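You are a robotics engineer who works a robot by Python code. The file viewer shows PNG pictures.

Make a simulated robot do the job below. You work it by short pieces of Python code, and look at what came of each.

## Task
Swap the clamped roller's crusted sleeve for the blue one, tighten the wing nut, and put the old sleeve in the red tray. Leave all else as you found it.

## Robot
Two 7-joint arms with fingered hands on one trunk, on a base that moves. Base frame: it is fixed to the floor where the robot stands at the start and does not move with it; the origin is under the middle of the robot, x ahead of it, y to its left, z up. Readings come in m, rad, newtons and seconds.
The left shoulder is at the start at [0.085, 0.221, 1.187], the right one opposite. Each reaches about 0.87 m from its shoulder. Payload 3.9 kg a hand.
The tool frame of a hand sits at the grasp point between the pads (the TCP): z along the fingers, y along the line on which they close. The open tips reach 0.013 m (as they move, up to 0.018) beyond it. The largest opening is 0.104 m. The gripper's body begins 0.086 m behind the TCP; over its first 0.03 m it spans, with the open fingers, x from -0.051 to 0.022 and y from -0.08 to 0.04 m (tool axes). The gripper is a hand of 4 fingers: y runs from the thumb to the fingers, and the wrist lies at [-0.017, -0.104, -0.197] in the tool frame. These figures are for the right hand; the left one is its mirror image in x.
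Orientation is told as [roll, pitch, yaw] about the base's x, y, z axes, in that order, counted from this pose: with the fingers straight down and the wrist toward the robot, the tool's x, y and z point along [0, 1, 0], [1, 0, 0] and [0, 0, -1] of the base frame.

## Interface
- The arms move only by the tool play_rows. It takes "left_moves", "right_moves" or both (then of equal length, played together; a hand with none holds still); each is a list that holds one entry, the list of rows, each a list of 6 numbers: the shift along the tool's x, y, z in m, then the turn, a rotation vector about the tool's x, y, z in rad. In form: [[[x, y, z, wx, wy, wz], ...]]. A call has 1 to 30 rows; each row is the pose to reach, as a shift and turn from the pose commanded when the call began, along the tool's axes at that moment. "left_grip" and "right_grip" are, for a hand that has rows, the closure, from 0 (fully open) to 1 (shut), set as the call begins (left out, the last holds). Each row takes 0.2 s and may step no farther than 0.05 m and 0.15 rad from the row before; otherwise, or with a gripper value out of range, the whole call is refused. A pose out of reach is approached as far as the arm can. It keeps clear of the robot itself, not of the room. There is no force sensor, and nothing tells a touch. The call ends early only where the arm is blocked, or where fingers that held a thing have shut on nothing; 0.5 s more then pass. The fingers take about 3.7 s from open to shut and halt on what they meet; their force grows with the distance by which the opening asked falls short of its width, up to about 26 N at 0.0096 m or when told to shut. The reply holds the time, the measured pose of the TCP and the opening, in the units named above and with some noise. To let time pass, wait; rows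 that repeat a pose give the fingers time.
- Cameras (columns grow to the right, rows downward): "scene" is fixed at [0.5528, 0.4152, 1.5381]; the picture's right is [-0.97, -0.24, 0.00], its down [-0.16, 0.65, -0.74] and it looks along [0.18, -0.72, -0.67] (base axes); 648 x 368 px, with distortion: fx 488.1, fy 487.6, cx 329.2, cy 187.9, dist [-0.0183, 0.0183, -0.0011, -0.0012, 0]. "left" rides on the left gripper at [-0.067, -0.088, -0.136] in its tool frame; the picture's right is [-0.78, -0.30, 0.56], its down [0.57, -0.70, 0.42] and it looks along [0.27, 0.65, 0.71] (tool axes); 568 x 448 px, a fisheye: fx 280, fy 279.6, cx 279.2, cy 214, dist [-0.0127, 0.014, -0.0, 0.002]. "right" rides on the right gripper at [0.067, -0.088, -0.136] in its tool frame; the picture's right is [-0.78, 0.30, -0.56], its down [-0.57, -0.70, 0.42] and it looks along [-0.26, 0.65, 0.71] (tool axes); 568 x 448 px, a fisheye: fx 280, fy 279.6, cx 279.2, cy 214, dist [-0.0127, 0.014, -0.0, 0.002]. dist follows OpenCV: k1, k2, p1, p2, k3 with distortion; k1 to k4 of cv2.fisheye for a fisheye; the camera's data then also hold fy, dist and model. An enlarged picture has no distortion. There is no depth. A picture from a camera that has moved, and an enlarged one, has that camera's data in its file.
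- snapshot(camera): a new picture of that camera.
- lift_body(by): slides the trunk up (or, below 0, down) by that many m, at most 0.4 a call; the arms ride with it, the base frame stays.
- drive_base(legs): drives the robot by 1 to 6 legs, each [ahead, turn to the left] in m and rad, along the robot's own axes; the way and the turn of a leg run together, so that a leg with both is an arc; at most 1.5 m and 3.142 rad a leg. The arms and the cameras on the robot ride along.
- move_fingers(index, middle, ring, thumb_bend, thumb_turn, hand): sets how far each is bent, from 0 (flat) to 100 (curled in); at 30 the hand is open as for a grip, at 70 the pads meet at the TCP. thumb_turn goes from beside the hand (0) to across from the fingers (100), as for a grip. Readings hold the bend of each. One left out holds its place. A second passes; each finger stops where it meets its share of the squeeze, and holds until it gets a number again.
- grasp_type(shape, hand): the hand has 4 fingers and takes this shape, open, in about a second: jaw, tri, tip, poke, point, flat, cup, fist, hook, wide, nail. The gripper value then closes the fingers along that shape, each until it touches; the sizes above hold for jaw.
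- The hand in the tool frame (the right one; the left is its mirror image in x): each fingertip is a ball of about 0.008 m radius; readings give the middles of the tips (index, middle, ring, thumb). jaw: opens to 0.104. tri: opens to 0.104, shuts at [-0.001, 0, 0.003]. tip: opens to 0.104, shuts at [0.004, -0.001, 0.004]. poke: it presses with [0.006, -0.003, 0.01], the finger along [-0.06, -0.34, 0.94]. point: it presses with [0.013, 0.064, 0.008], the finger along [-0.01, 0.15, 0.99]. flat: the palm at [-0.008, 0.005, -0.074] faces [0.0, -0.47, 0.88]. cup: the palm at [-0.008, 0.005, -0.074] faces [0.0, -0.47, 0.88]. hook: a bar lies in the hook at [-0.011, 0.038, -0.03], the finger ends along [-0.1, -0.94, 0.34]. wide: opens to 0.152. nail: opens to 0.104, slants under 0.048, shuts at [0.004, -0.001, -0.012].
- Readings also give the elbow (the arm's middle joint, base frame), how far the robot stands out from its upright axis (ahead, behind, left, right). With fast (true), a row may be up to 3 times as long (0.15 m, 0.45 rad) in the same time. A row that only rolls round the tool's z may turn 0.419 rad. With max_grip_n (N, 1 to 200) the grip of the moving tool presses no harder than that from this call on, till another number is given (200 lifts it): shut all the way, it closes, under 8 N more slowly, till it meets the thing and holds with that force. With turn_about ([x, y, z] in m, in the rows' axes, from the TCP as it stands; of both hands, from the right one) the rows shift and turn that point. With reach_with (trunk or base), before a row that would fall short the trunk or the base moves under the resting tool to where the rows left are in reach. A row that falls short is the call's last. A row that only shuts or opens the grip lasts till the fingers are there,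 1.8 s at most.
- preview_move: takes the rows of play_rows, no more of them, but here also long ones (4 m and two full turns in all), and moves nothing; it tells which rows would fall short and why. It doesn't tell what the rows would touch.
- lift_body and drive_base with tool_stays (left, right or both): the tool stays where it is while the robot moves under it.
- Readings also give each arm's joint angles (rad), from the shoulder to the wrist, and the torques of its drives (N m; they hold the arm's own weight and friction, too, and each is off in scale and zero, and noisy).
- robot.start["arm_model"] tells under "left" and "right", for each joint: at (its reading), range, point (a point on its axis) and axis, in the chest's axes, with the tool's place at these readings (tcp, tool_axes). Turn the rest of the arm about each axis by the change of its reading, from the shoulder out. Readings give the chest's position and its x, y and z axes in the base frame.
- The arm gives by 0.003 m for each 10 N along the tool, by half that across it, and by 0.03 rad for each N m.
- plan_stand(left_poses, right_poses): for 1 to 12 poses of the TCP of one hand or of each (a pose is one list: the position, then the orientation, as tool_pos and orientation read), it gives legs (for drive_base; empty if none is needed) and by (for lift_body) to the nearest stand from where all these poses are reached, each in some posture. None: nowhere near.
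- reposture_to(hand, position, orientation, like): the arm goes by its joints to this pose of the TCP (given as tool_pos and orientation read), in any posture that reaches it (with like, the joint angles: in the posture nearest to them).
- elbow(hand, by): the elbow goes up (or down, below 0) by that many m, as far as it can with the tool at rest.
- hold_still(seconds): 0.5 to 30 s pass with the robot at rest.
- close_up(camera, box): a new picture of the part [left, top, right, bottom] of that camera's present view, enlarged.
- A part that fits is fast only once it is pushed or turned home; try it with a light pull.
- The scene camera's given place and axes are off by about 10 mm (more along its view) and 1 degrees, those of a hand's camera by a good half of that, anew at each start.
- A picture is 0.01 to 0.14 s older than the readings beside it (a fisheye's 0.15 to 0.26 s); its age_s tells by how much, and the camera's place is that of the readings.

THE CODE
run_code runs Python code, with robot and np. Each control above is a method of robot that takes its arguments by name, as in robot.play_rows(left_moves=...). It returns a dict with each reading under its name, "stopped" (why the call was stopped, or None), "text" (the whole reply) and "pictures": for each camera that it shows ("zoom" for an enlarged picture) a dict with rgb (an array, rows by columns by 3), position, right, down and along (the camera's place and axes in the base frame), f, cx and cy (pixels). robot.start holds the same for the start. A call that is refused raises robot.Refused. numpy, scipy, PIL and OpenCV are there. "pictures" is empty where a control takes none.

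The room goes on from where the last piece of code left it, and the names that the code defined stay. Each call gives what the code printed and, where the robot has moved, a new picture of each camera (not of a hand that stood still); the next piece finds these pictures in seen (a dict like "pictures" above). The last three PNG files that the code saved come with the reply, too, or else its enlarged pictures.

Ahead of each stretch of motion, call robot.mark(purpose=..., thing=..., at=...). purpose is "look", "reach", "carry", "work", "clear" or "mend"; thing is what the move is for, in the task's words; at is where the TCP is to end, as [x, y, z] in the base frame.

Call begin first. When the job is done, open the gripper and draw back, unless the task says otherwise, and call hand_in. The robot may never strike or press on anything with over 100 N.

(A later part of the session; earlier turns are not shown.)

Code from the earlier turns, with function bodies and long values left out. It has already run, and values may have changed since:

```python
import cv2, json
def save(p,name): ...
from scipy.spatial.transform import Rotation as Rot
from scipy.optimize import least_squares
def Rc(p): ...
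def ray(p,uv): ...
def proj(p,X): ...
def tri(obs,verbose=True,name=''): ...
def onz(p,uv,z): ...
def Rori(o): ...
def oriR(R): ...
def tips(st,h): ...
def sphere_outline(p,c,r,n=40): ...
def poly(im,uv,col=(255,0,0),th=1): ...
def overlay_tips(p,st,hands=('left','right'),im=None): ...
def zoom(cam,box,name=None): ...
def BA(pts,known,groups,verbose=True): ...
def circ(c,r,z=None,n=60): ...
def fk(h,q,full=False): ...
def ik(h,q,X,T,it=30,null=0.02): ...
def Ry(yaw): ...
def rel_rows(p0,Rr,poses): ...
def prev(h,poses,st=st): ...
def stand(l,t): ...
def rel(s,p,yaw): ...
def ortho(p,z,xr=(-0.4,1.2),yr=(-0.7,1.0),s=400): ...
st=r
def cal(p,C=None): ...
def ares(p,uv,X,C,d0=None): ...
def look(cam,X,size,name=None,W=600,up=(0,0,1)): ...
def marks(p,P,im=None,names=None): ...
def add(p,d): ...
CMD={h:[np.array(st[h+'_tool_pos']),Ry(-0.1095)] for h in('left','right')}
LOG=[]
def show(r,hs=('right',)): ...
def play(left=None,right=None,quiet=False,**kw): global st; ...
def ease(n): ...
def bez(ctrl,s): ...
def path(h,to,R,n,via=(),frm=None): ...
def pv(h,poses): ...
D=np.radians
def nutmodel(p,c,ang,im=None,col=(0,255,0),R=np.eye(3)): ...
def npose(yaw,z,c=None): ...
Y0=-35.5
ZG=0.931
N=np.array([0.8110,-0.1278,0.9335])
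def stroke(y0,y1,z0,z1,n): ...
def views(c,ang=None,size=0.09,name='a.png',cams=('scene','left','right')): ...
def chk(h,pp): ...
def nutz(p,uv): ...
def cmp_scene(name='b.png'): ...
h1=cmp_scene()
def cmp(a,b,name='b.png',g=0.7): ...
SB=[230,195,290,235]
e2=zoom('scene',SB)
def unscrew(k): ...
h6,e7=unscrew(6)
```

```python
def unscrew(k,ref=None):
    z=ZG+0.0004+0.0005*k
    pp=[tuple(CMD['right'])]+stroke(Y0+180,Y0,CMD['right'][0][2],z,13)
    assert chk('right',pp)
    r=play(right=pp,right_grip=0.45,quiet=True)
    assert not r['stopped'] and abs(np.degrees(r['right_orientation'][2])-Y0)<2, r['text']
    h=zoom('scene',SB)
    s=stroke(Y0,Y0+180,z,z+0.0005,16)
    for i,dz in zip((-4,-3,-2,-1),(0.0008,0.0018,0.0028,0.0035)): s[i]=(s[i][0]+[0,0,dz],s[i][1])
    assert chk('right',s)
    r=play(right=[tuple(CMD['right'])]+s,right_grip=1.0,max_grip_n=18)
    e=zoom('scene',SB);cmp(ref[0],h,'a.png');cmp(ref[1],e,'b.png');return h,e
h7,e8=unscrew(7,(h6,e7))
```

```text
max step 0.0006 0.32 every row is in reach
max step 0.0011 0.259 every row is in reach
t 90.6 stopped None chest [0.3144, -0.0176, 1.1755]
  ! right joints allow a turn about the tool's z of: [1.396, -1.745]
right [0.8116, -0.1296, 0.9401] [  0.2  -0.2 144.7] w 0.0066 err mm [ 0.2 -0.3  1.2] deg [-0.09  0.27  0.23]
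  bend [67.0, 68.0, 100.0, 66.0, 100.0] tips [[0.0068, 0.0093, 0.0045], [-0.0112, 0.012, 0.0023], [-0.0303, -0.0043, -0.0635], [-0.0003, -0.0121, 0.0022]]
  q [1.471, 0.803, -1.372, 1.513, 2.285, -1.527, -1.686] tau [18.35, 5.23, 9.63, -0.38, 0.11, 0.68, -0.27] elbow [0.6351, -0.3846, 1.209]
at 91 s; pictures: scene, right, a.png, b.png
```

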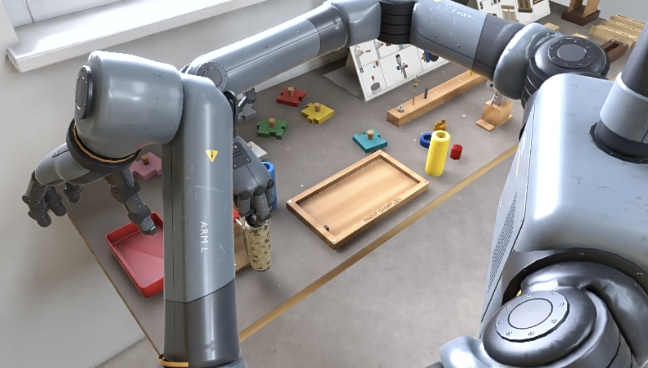

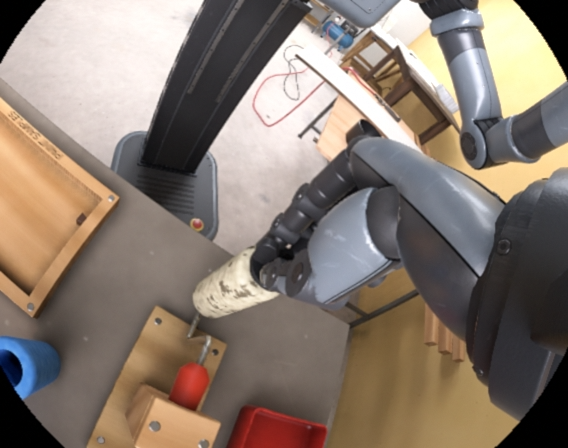

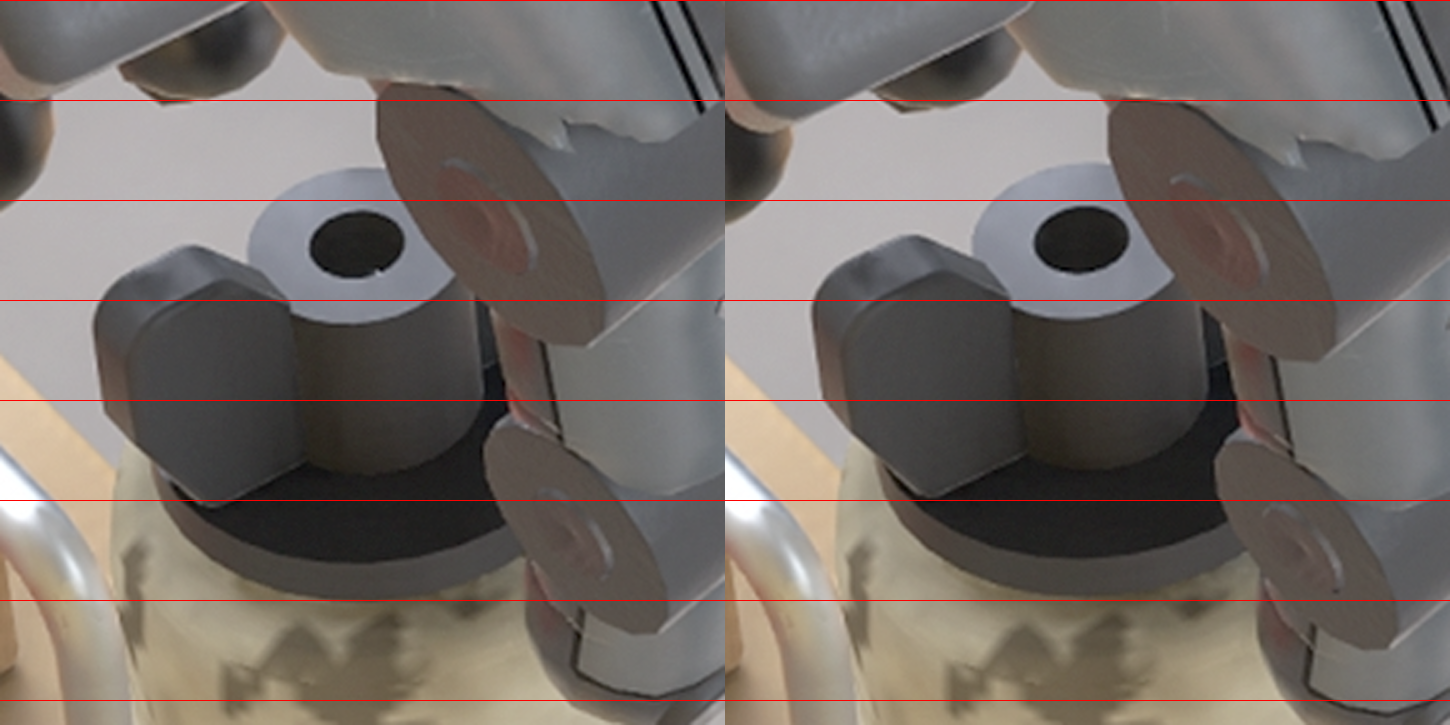

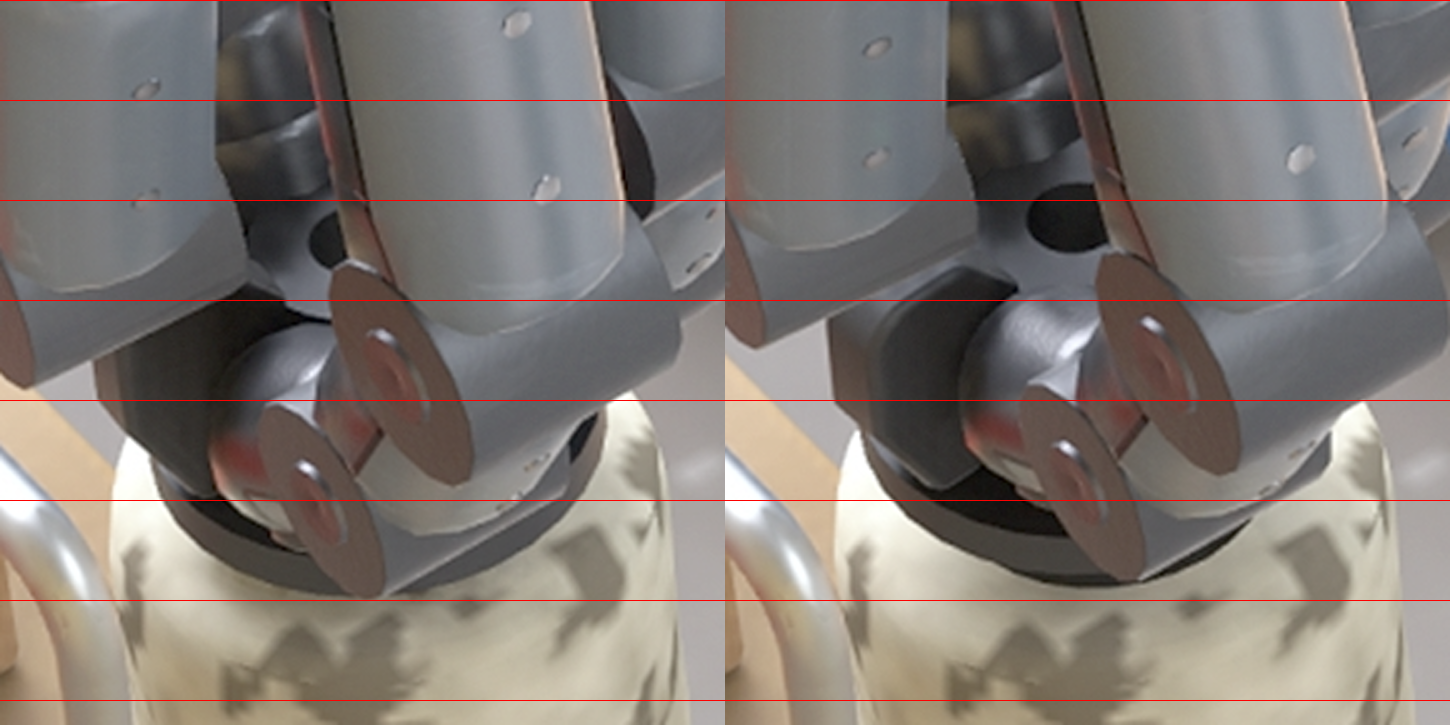

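```python
Vfree=views(N+[0,0,0.0065],65,size=0.07,name='b.png',cams=('scene','right'));st_free=st;cmd_free=[CMD['right'][0].copy(),CMD['right'][1].copy()]
robot.mark(purpose='carry',thing='wing nut',at=[0.70,-0.50,1.0])
play(right=[npose(Y0+180,z) for z in (0.941,0.945,0.951,0.958,0.965,0.970)])
V=views(N+[0,0,0.02],None,size=0.12)
```

```text
t 92.2 stopped None chest [0.3155, -0.0173, 1.1761]
  ! right joints allow a turn about the tool's z of: [4.189, -1.745]
right [0.8105, -0.1262, 0.9718] [  0.2  -0.2 144.7] w 0.0057 err mm [-0.9  3.1  1.8] deg [-0.04  0.24  0.23]
  bend [70.0, 67.0, 100.0, 67.0, 100.0] tips [[0.007, 0.0059, 0.005], [-0.0106, 0.013, 0.0017], [-0.0303, -0.0043, -0.0635], [0.0011, -0.0106, 0.0016]]
  q [1.503, 0.824, -1.33, 1.529, 2.313, -1.569, -1.649] tau [17.88, 5.86, 8.58, -0.89, -0.02, -0.17, -0.23] elbow [0.6306, -0.3875, 1.2213]
at 92 s; pictures: scene, right, b.png, a.png
```

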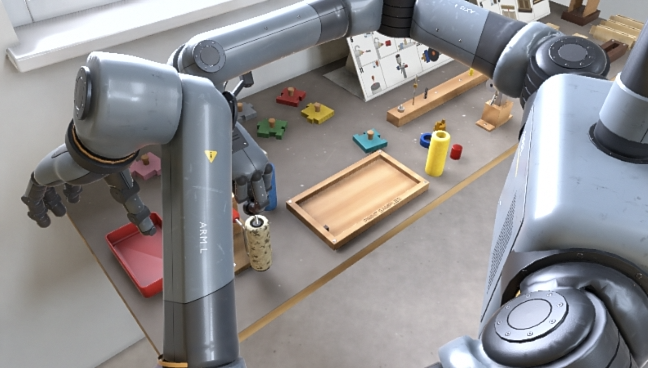

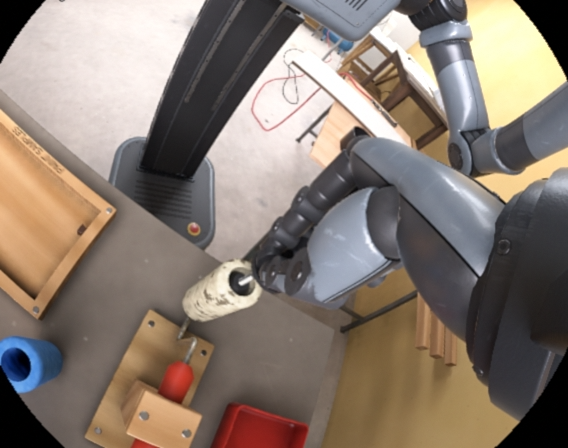

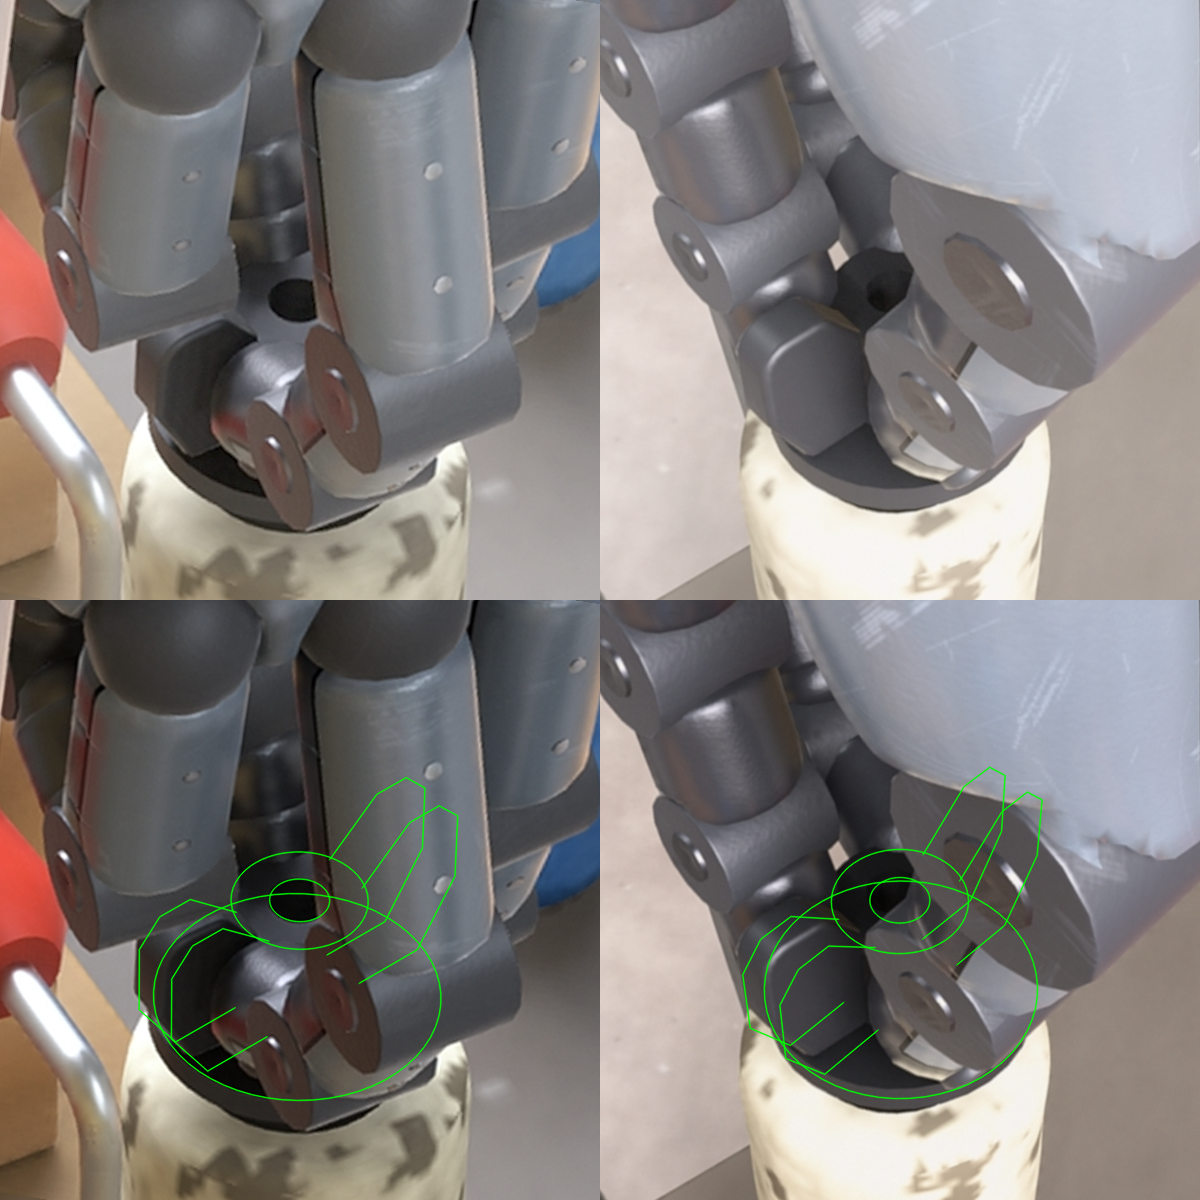

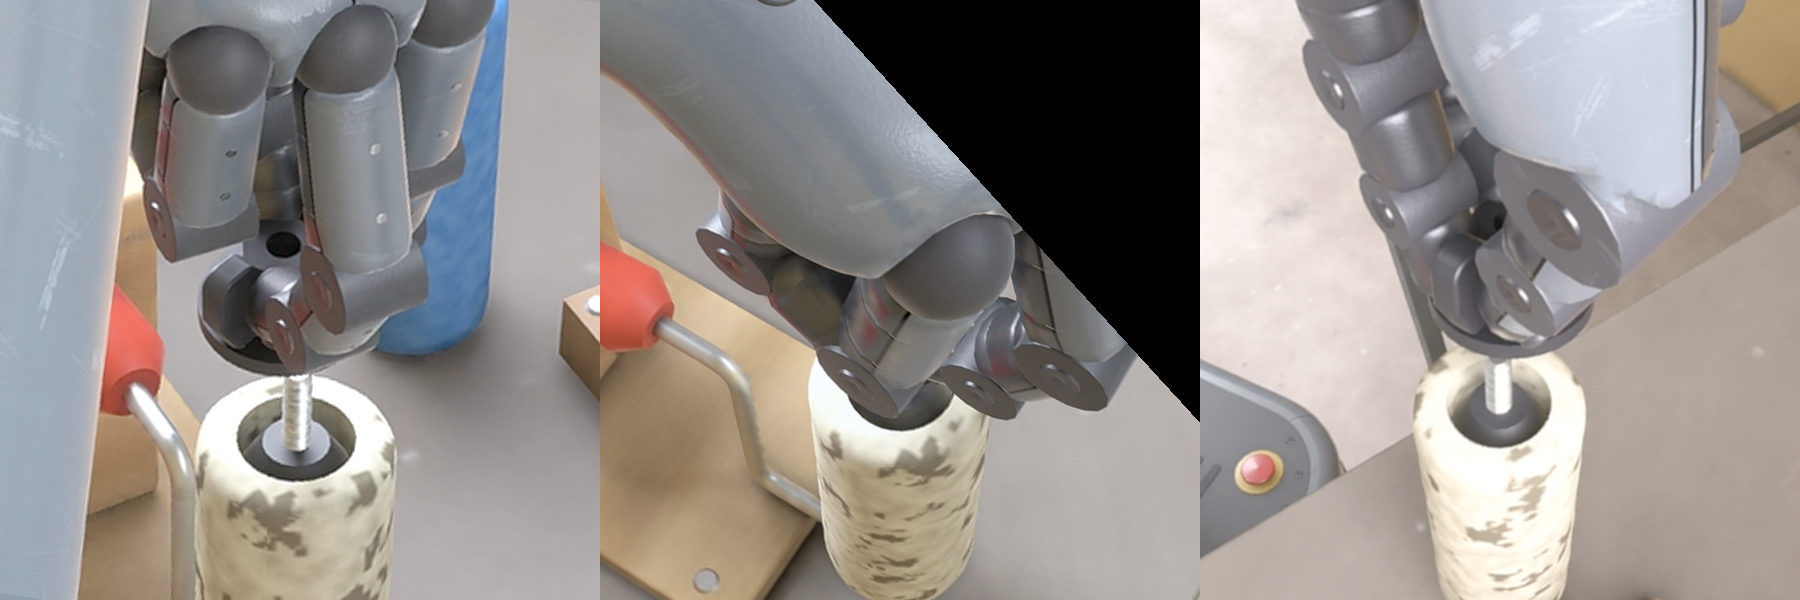

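```python
c=np.array(st['right_tool_pos'])+[0,0,-0.006]
V=views(c,None,size=0.065,cams=('scene','right'))
save(cv2.resize(np.hstack([np.clip((v['rgb']/255.)**0.6*255,0,255).astype(np.uint8) for v in V]),None,fx=1.5,fy=1.5,interpolation=cv2.INTER_CUBIC),'a.png')
Vlift=V;st_lift=st
```

```text
at 92 s; pictures: a.png
```

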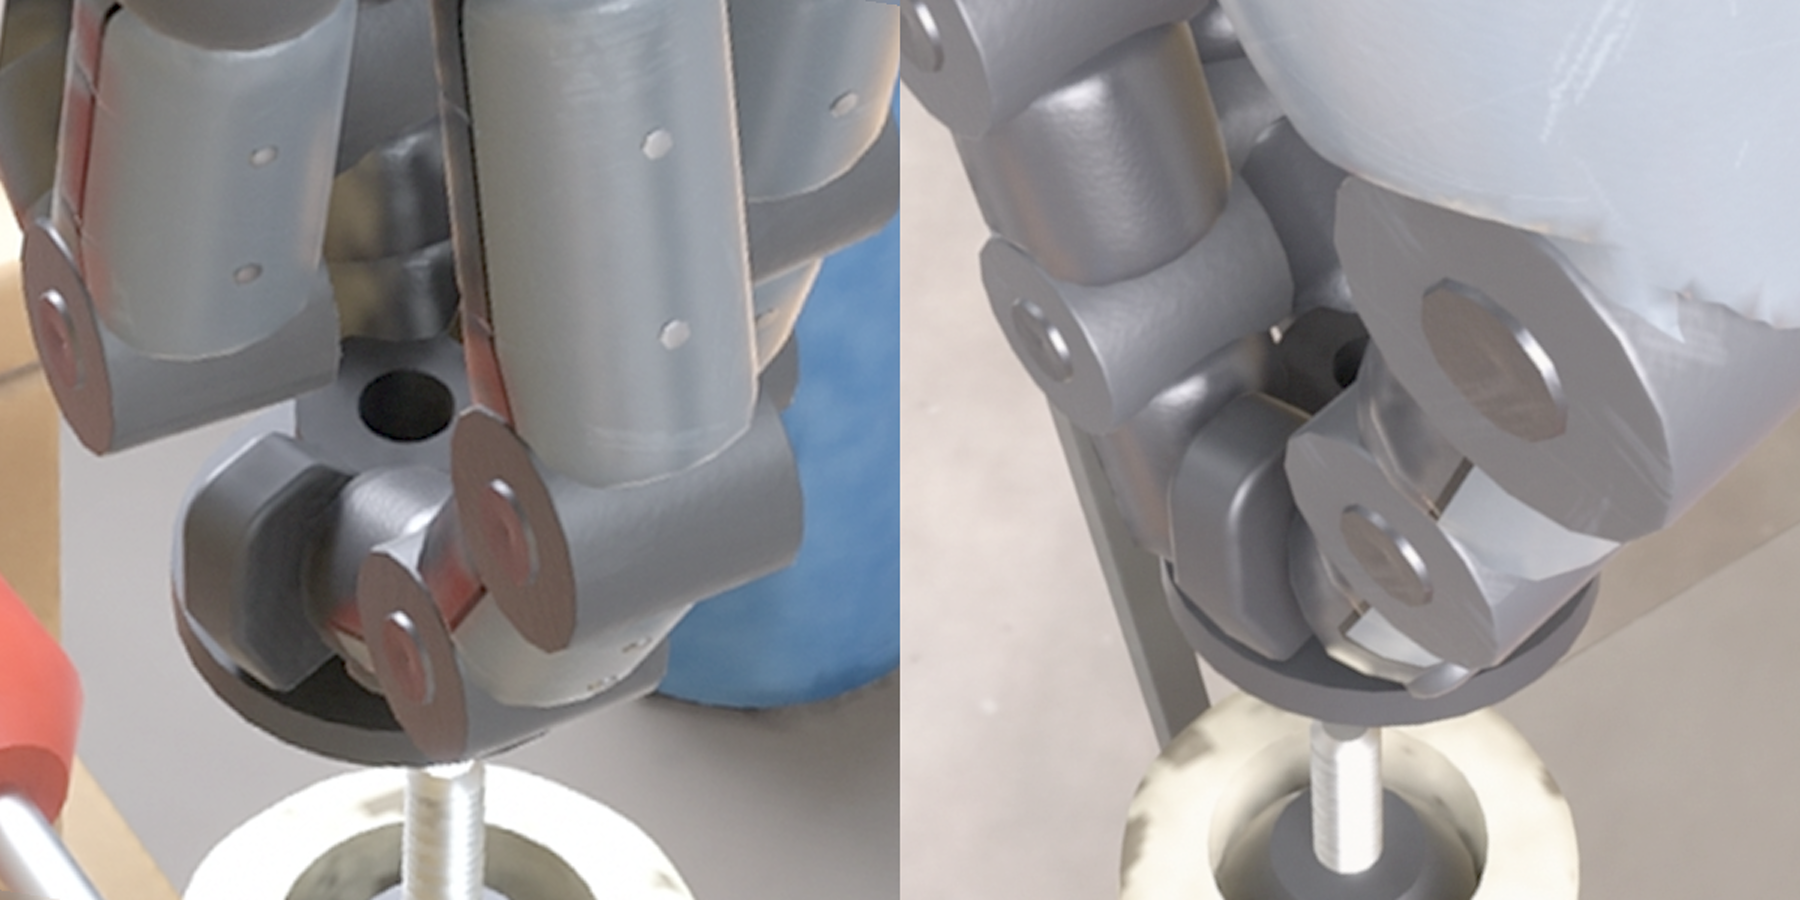

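```python
def fitcyl(obs,c0,prior=0.3,verbose=True):
    # obs: (picture, radius, dz, [uv]) : points on circles of an axial body; c0 first guess of its origin
    rays=[(r,dz,[ray(cal(p),uv) for uv in U]) for p,r,dz,U in obs]
    def f(x):
        a=np.array([x[3],x[4],1.]);a/=np.linalg.norm(a);out=[]
        for r,dz,RR in rays:
            c=x[:3]+a*dz
            for o,d in RR:
                X=o+d*((c-o)@a)/(d@a)
                if r==0: out+=list((X-c)[:2]*1000)
                else: out.append((np.linalg.norm(X-c)-r)*1000)
        return np.r_[out,x[3:]/prior*0.2]
    s=least_squares(f,np.r_[c0,0,0],x_scale=[1e-3]*3+[.03]*2);a=np.array([s.x[3],s.x[4],1.]);a/=np.linalg.norm(a)
    if verbose: print('c',s.x[:3],'axis',a,'tilt',np.degrees(np.arccos(a[2])).round(1),'rms',np.sqrt(np.mean(s.fun**2)).round(2),'sd',0.25*np.sqrt(np.diag(np.linalg.inv(s.jac.T@s.jac))))
    return s.x[:3],a
def U(L,s=1.5,dx=0): return [((u-dx+0.5)/s-0.5,(v+0.5)/s-0.5) for u,v in L]
c,a=fitcyl([(V[0],0,0,U([(406,404)])),(V[0],0.017,-0.016,U([(172,580),(185,510),(230,440),(200,655),(260,702),(330,725),(390,731)])),
 (V[0],0.017,-0.020,U([(185,650),(230,712),(300,750),(400,766)])),
 (V[1],0.0035,0,U([(1336,372),(1350,342)],dx=900)),(V[1],0.008,0,U([(1280,338),(1310,312)],dx=900)),
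 (V[1],0.017,-0.016,U([(1166,565),(1200,622),(1270,670),(1370,691),(1480,670),(1560,620),(1595,575)],dx=900)),
 (V[1],0.017,-0.020,U([(1180,635),(1250,695),(1370,725),(1480,705),(1560,660)],dx=900))],np.array(st['right_tool_pos']))
Rt=Rori(st['right_orientation']);print('in tool',Rt.T@(c-st['right_tool_pos']),Rt.T@a,'bottom',c-0.02*a,Rt.T@(c-0.02*a-st['right_tool_pos']))
def Rz2(a):
    w=np.cross([0,0,1],a);return Rot.from_rotvec(w).as_matrix()
save(np.hstack([nutmodel(v,c,D(85),R=Rz2(a)) for v in V]),'a.png')
print((tips(st,'right')-c))
```

```text
c [ 0.8121 -0.1227  0.9722] axis [-0.0178  0.0622  0.9979] tilt 3.7 rms 0.34 sd [0.0001 0.0001 0.0001 0.0093 0.015 ]
in tool [-0.0038  0.0007 -0.0004] [-0.0375  0.0535 -0.9979] bottom [ 0.8125 -0.124   0.9523] [-0.003  -0.0004  0.0195]
[[-0.0105 -0.0058 -0.0054]
 [-0.0061  0.0127 -0.0021]
 [ 0.0197  0.0188  0.063 ]
 [ 0.0064 -0.0105 -0.002 ]]
at 92 s; pictures: a.png
```

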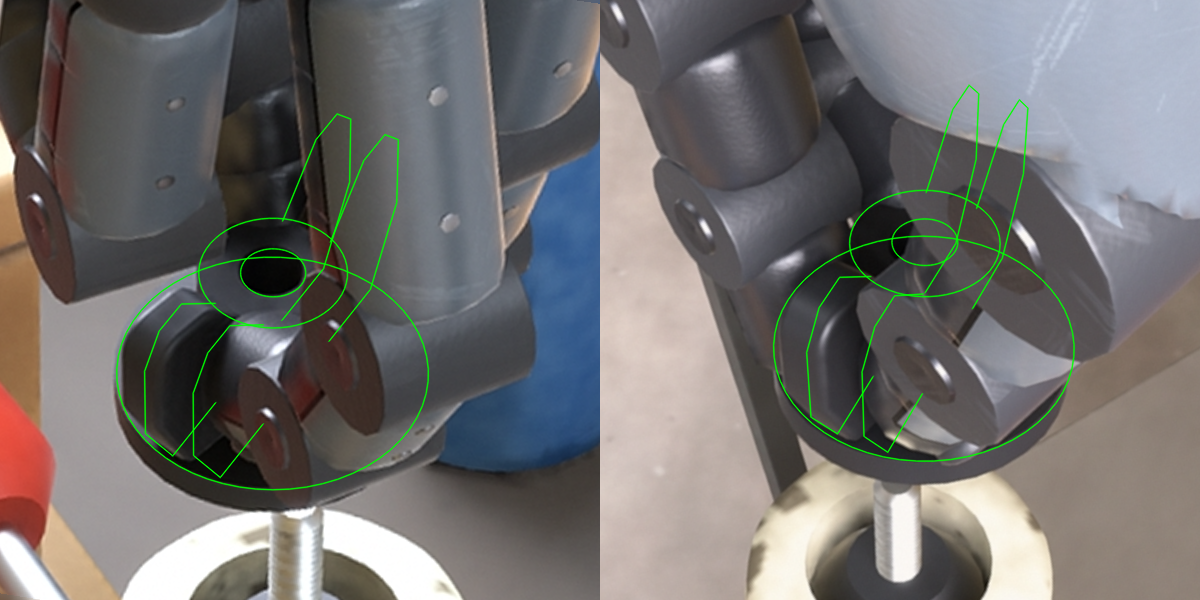

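```python
OFFL=np.array([0.001,0.001,0]);YL=-40
def lpose(c,z,yaw=YL):
    R=Ry(D(yaw));return (np.array([c[0],c[1],z])-R@OFFL,R)
PARK=np.array([0.636,-0.433,0.82])
pr=path('right',PARK,Ry(D(95)),16,via=[[0.72,-0.25,1.0],[0.64,-0.42,0.93]])
g=lpose(N,0.894)
pl=[tuple(CMD['left'])]*2+path('left',g[0],g[1],20,via=[[0.83,-0.07,1.08],[g[0][0],g[0][1],1.04],[g[0][0],g[0][1],0.96]])
print(np.array([p[0] for p in pl[-9:]]))
pr2=pr+[pr[-1]]*(len(pl)-len(pr))
t=robot.preview_move(left_moves=[rel_rows(*CMD['left'],pl)],right_moves=[rel_rows(*CMD['right'],pr2)])['text'];print(t)
chk('right',pr);chk('left',pl)
if t.startswith('every'):
    robot.mark(purpose='reach',thing='crusted sleeve',at=[float(x) for x in g[0]])
    robot.grasp_type(shape='tri',hand='left')
    play(left=pl,right=pr,left_grip=0.33)
    V=views(N+[0,0,-0.035],None,size=0.14)
    Vp=views(np.array(st['right_tool_pos'])+[0,0,-0.006],None,size=0.065,cams=('scene','right'),name='b.png')
```

```text
[[ 0.8141 -0.1168  0.9934]
 [ 0.8121 -0.1216  0.9771]
 [ 0.8109 -0.1246  0.9609]
 [ 0.8102 -0.1264  0.9456]
 [ 0.8098 -0.1273  0.9314]
 [ 0.8097 -0.1277  0.9188]
 [ 0.8096 -0.1279  0.9083]
 [ 0.8096 -0.1279  0.8999]
 [ 0.8096 -0.1279  0.894 ]]
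every row is in reach
left fingertips at the last pose, as now bent (base frame): [[0.847, -0.175, 0.891], [0.863, -0.158, 0.89], [0.878, -0.14, 0.894], [0.764, -0.089, 0.893]]
right fingertips at the last pose, as now bent (base frame): [[0.629, -0.427, 0.816], [0.646, -0.419, 0.819], [0.666, -0.434, 0.885], [0.636, -0.444, 0.819]]
max step 0.0369 0.071 every row is in reach
max step 0.0255 0.039 every row is in reach
t 97.8 stopped None chest [0.3154, -0.0177, 1.1762]
  ! left joints allow a turn about the tool's z of: [3.84, -1.047]
  ! right joints allow a turn about the tool's z of: [1.047, -2.269]
left [0.8077, -0.1289, 0.8927] [  0.2   0.1 -39.6] w 0.0713 err mm [-1.9 -1.  -1.3] deg [ 0.21 -0.1   0.35]
  bend [43.0, 43.0, 95.0, 43.0, 99.0] tips [[-0.011, 0.0418, 0.0039], [0.011, 0.0431, 0.004], [0.03, -0.0074, -0.0534], [-0.0004, -0.0434, 0.003]]
  q [0.799, 0.595, -1.073, 2.053, 0.515, -1.316, 0.866] tau [13.99, 1.78, 10.05, 4.26, -1.15, 0.75, 0.22] elbow [0.6508, 0.2825, 1.0212]
right [0.6361, -0.4309, 0.82] [ 0.3 -0.1 95.1] w 0.0046 err mm [0.1 2.1 0. ] deg [0.03 0.29 0.11]
  bend [70.0, 68.0, 100.0, 68.0, 100.0] tips [[0.0071, 0.0053, 0.0051], [-0.0106, 0.013, 0.0017], [-0.0303, -0.0043, -0.0635], [0.0005, -0.0112, 0.0032]]
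  q [1.009, 1.785, -1.536, 1.957, 2.4, -1.011, -1.836] tau [8.64, 10.29, 6.19, -0.49, 0.04, -0.22, -0.12] elbow [0.3932, -0.5265, 1.2411]
at 98 s; pictures: scene, right, left, a.png, b.png
```

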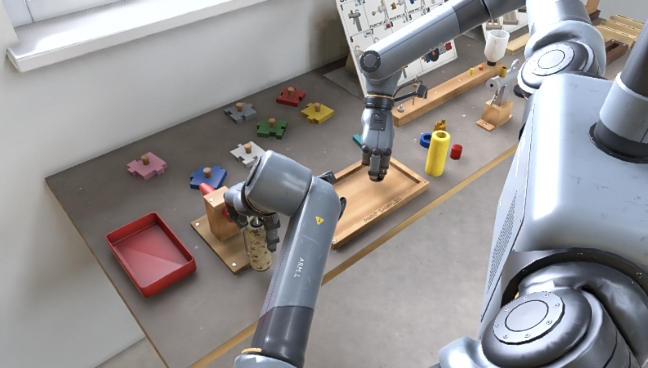

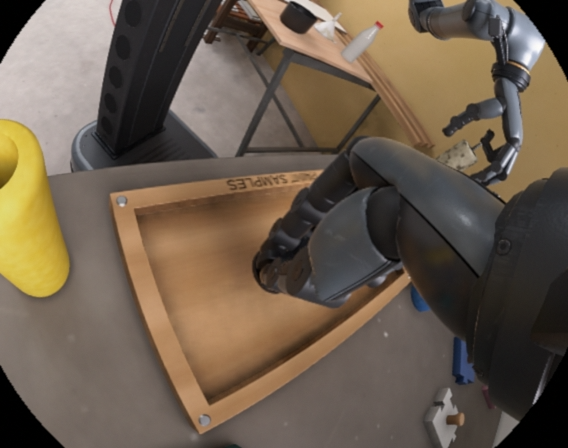

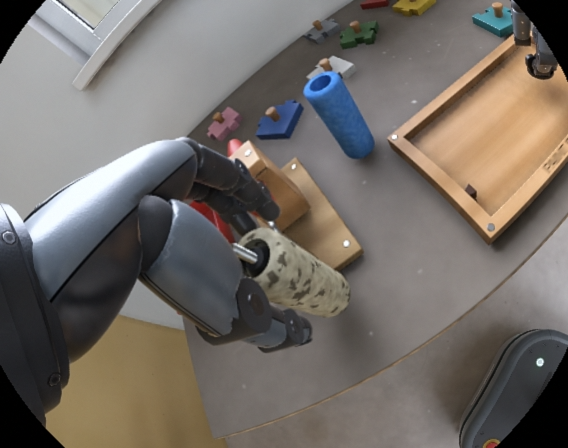

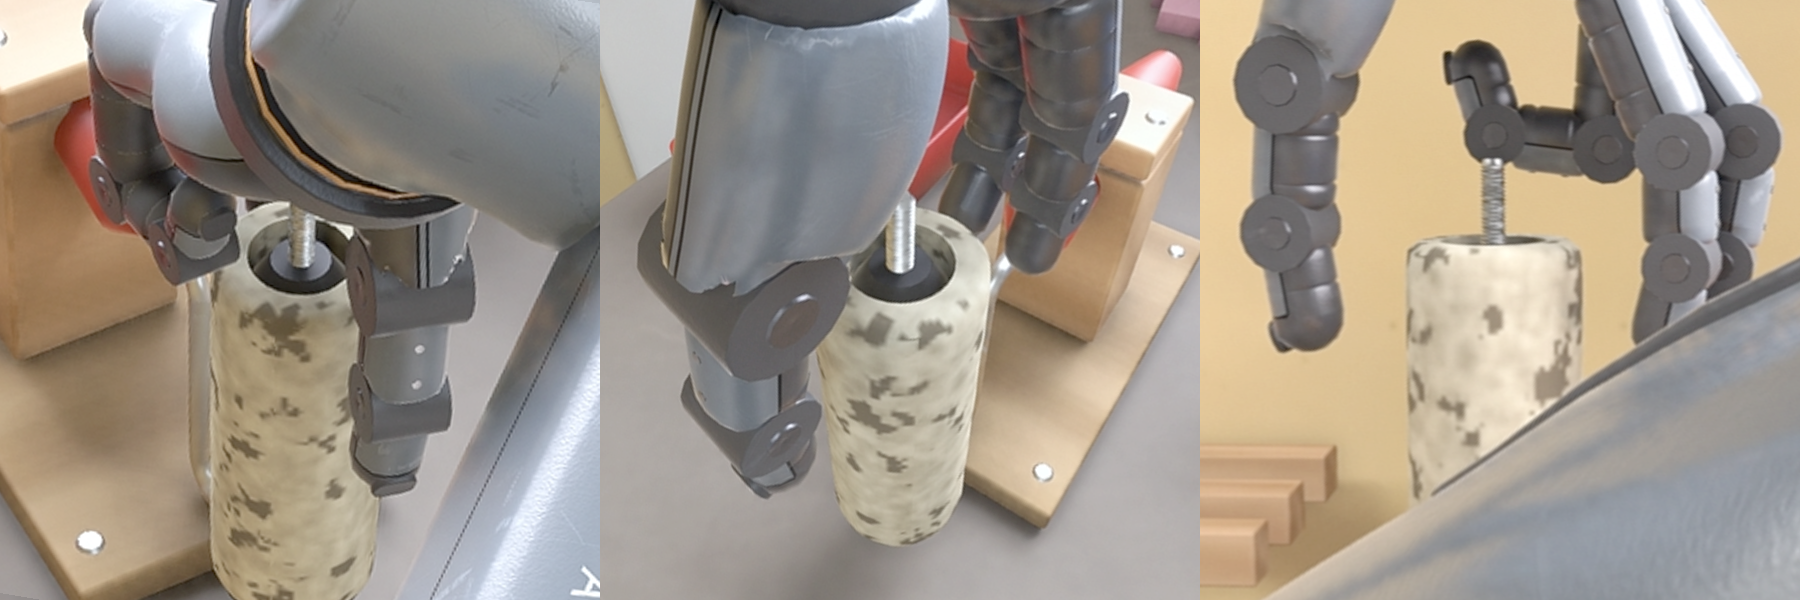

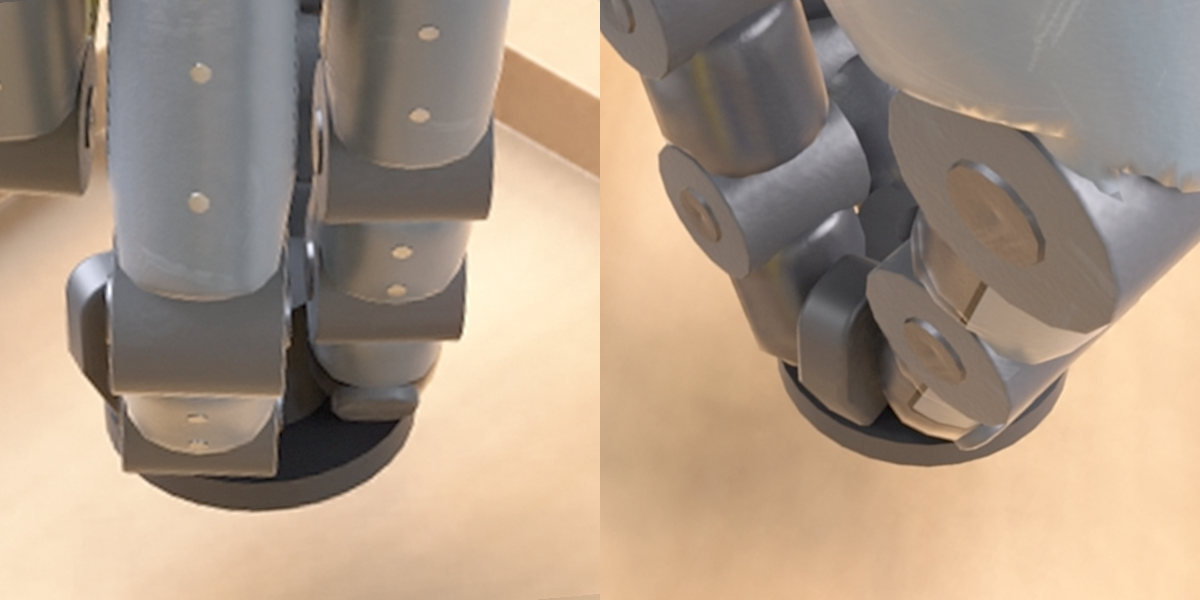

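```python
CMD['left'][0]=CMD['left'][0]+[-0.0012,-0.0007,-0.0005]
play(left=[lpose(N,0.8935)]*6,left_grip=1.0)
robot.mark(purpose='work',thing='crusted sleeve',at=[0.81,-0.128,1.04])
play(left=[lpose(N,z) for z in (0.895,0.898,0.903,0.910,0.918,0.925)])
V=views(N+[0,0,-0.03],None,size=0.18)
```

```text
t 99.6 stopped None chest [0.3153, -0.0176, 1.1762]
  ! left joints allow a turn about the tool's z of: [3.84, -1.047]
left [0.8096, -0.128, 0.8948] [  0.2  -0.1 -39.6] w 0.0325 err mm [ 0.  -0.1  1.3] deg [ 0.14 -0.19  0.35]
  bend [57.0, 57.0, 95.0, 56.0, 100.0] tips [[-0.0094, 0.024, 0.0051], [0.0114, 0.0244, 0.0043], [0.03, -0.0074, -0.0534], [0.0001, -0.0291, 0.004]]
  q [0.799, 0.599, -1.07, 2.053, 0.52, -1.316, 0.862] tau [13.8, 2.01, 10.28, 3.88, -1.04, 0.65, 0.18] elbow [0.6483, 0.2838, 1.022]
t 101.5 stopped None chest [0.3155, -0.0177, 1.1762]
  ! left joints allow a turn about the tool's z of: [3.84, -1.92]
left [0.8108, -0.1291, 0.9255] [  0.2  -0.1 -39.6] w 0.0285 err mm [ 1.2 -1.2  0.5] deg [ 0.14 -0.19  0.35]
  bend [58.0, 60.0, 100.0, 60.0, 100.0] tips [[-0.0092, 0.0234, 0.0037], [0.0108, 0.0207, 0.0039], [0.0297, -0.0044, -0.0648], [-0.0002, -0.0281, 0.0033]]
  q [0.84, 0.599, -1.025, 2.084, 0.578, -1.375, 0.857] tau [15.03, 1.26, 11.07, 3.57, -1.0, 0.55, 0.07] elbow [0.6555, 0.2774, 1.0307]
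at 101 s; pictures: scene, left, a.png
```

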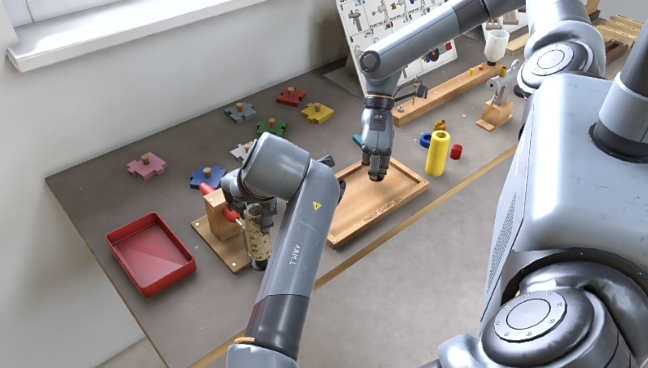

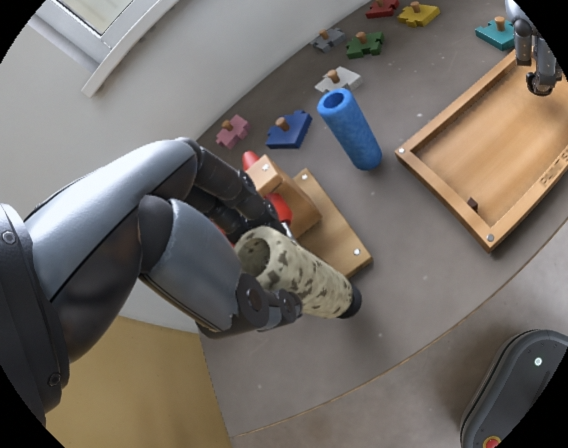

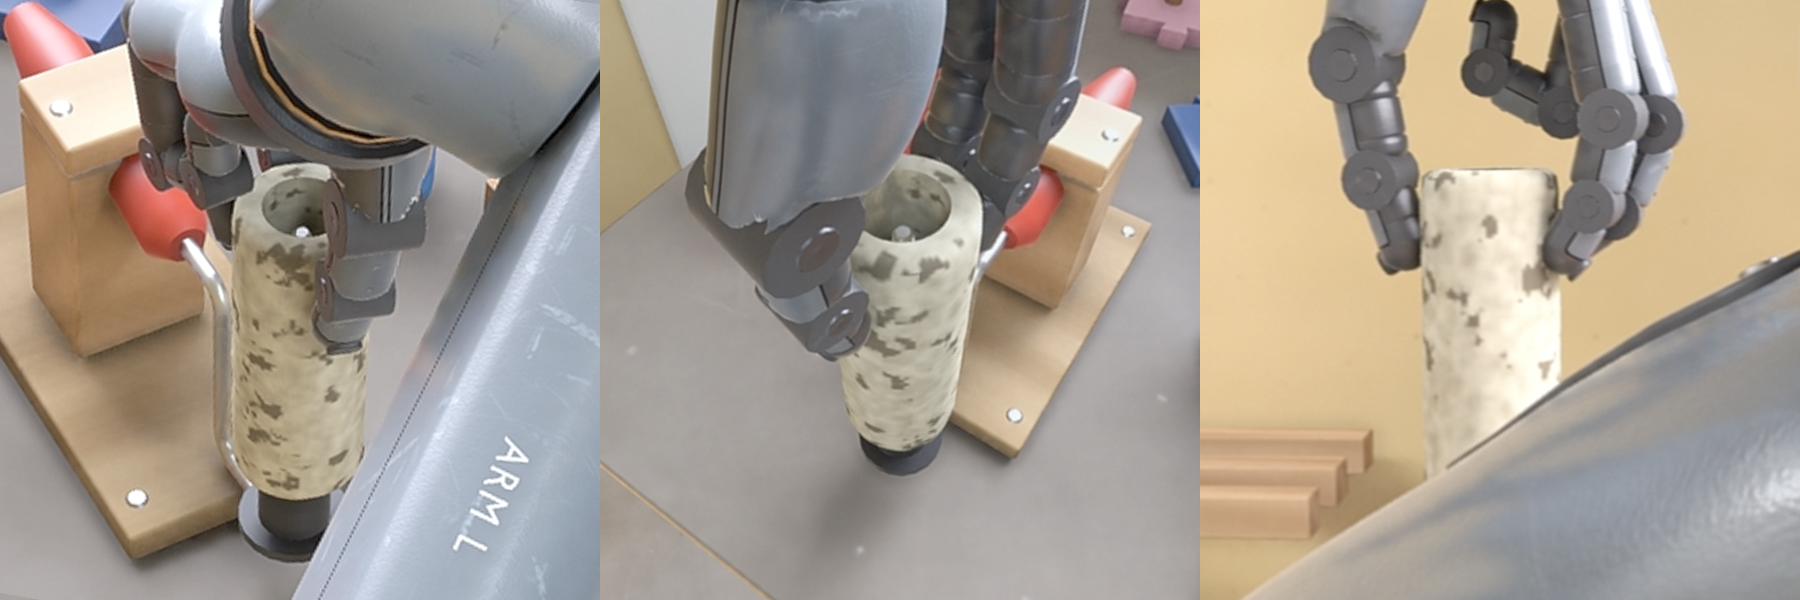

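```python
def along(points,n,R0_,R1_,t0=0.0,t1=1.0,e=None):
    # dense polyline -> n rows, eased by arc length; the turn is made between fractions t0..t1
    Pn=np.array(points);s=np.r_[0,np.cumsum(np.linalg.norm(np.diff(Pn,axis=0),axis=1))];s/=s[-1]
    w=Rot.from_matrix(R1_@R0_.T).as_rotvec();out=[]
    for u in (ease(n) if e is None else e):
        k=np.clip((u-t0)/(t1-t0),0,1);k=3*k*k-2*k**3
        out.append((np.array([np.interp(u,s,Pn[:,i]) for i in range(3)]),Rot.from_rotvec(w*k).as_matrix()@R0_))
    return out
def bz(*c): return [bez(c,s) for s in np.linspace(0,1,60)[1:]]
TR=np.array([1.03,-0.104])
a0=CMD['left'][0];a1=lpose(N,1.028)[0];g=lpose(TR,0.878)
pl=along([a0,a1]+bz(a1,a1+[0,0,0.045],a1+[0.08,0.01,0.04],g[0]+[0,0,0.16],g[0]),26,CMD['left'][1],g[1])
if chk('left',pl):
    robot.mark(purpose='carry',thing='crusted sleeve',at=[1.03,-0.104,0.86])
    play(left=pl)
    V=views(np.array([*TR,0.84]),None,size=0.16,cams=('scene','left'))
    save(cv2.resize(np.hstack([v['rgb'] for v in V]),None,fx=1.5,fy=1.5,interpolation=cv2.INTER_CUBIC),'a.png')
    Vs=views(N+[0,0,-0.06],None,size=0.17,name='b.png')
```

```text
max step 0.0225 0.0 every row is in reach
t 107.0 stopped None chest [0.3157, -0.0179, 1.1759]
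  ! left joints allow a turn about the tool's z of: [0.698, -1.396]
left [1.0313, -0.103, 0.8774] [  0.2   0.1 -39.6] w 0.0294 err mm [ 2.7  1.1 -0.6] deg [ 0.21 -0.1   0.35]
  bend [59.0, 60.0, 100.0, 60.0, 100.0] tips [[-0.0085, 0.0216, 0.0039], [0.0108, 0.0207, 0.0039], [0.0297, -0.0044, -0.0648], [-0.0002, -0.0281, 0.0033]]
  q [1.054, 0.382, -0.922, 1.162, 0.859, -0.99, 0.302] tau [20.43, 3.4, 9.45, 3.93, -0.95, 0.95, 0.2] elbow [0.6901, 0.2009, 1.066]
at 107 s; pictures: scene, left, a.png, b.png
```

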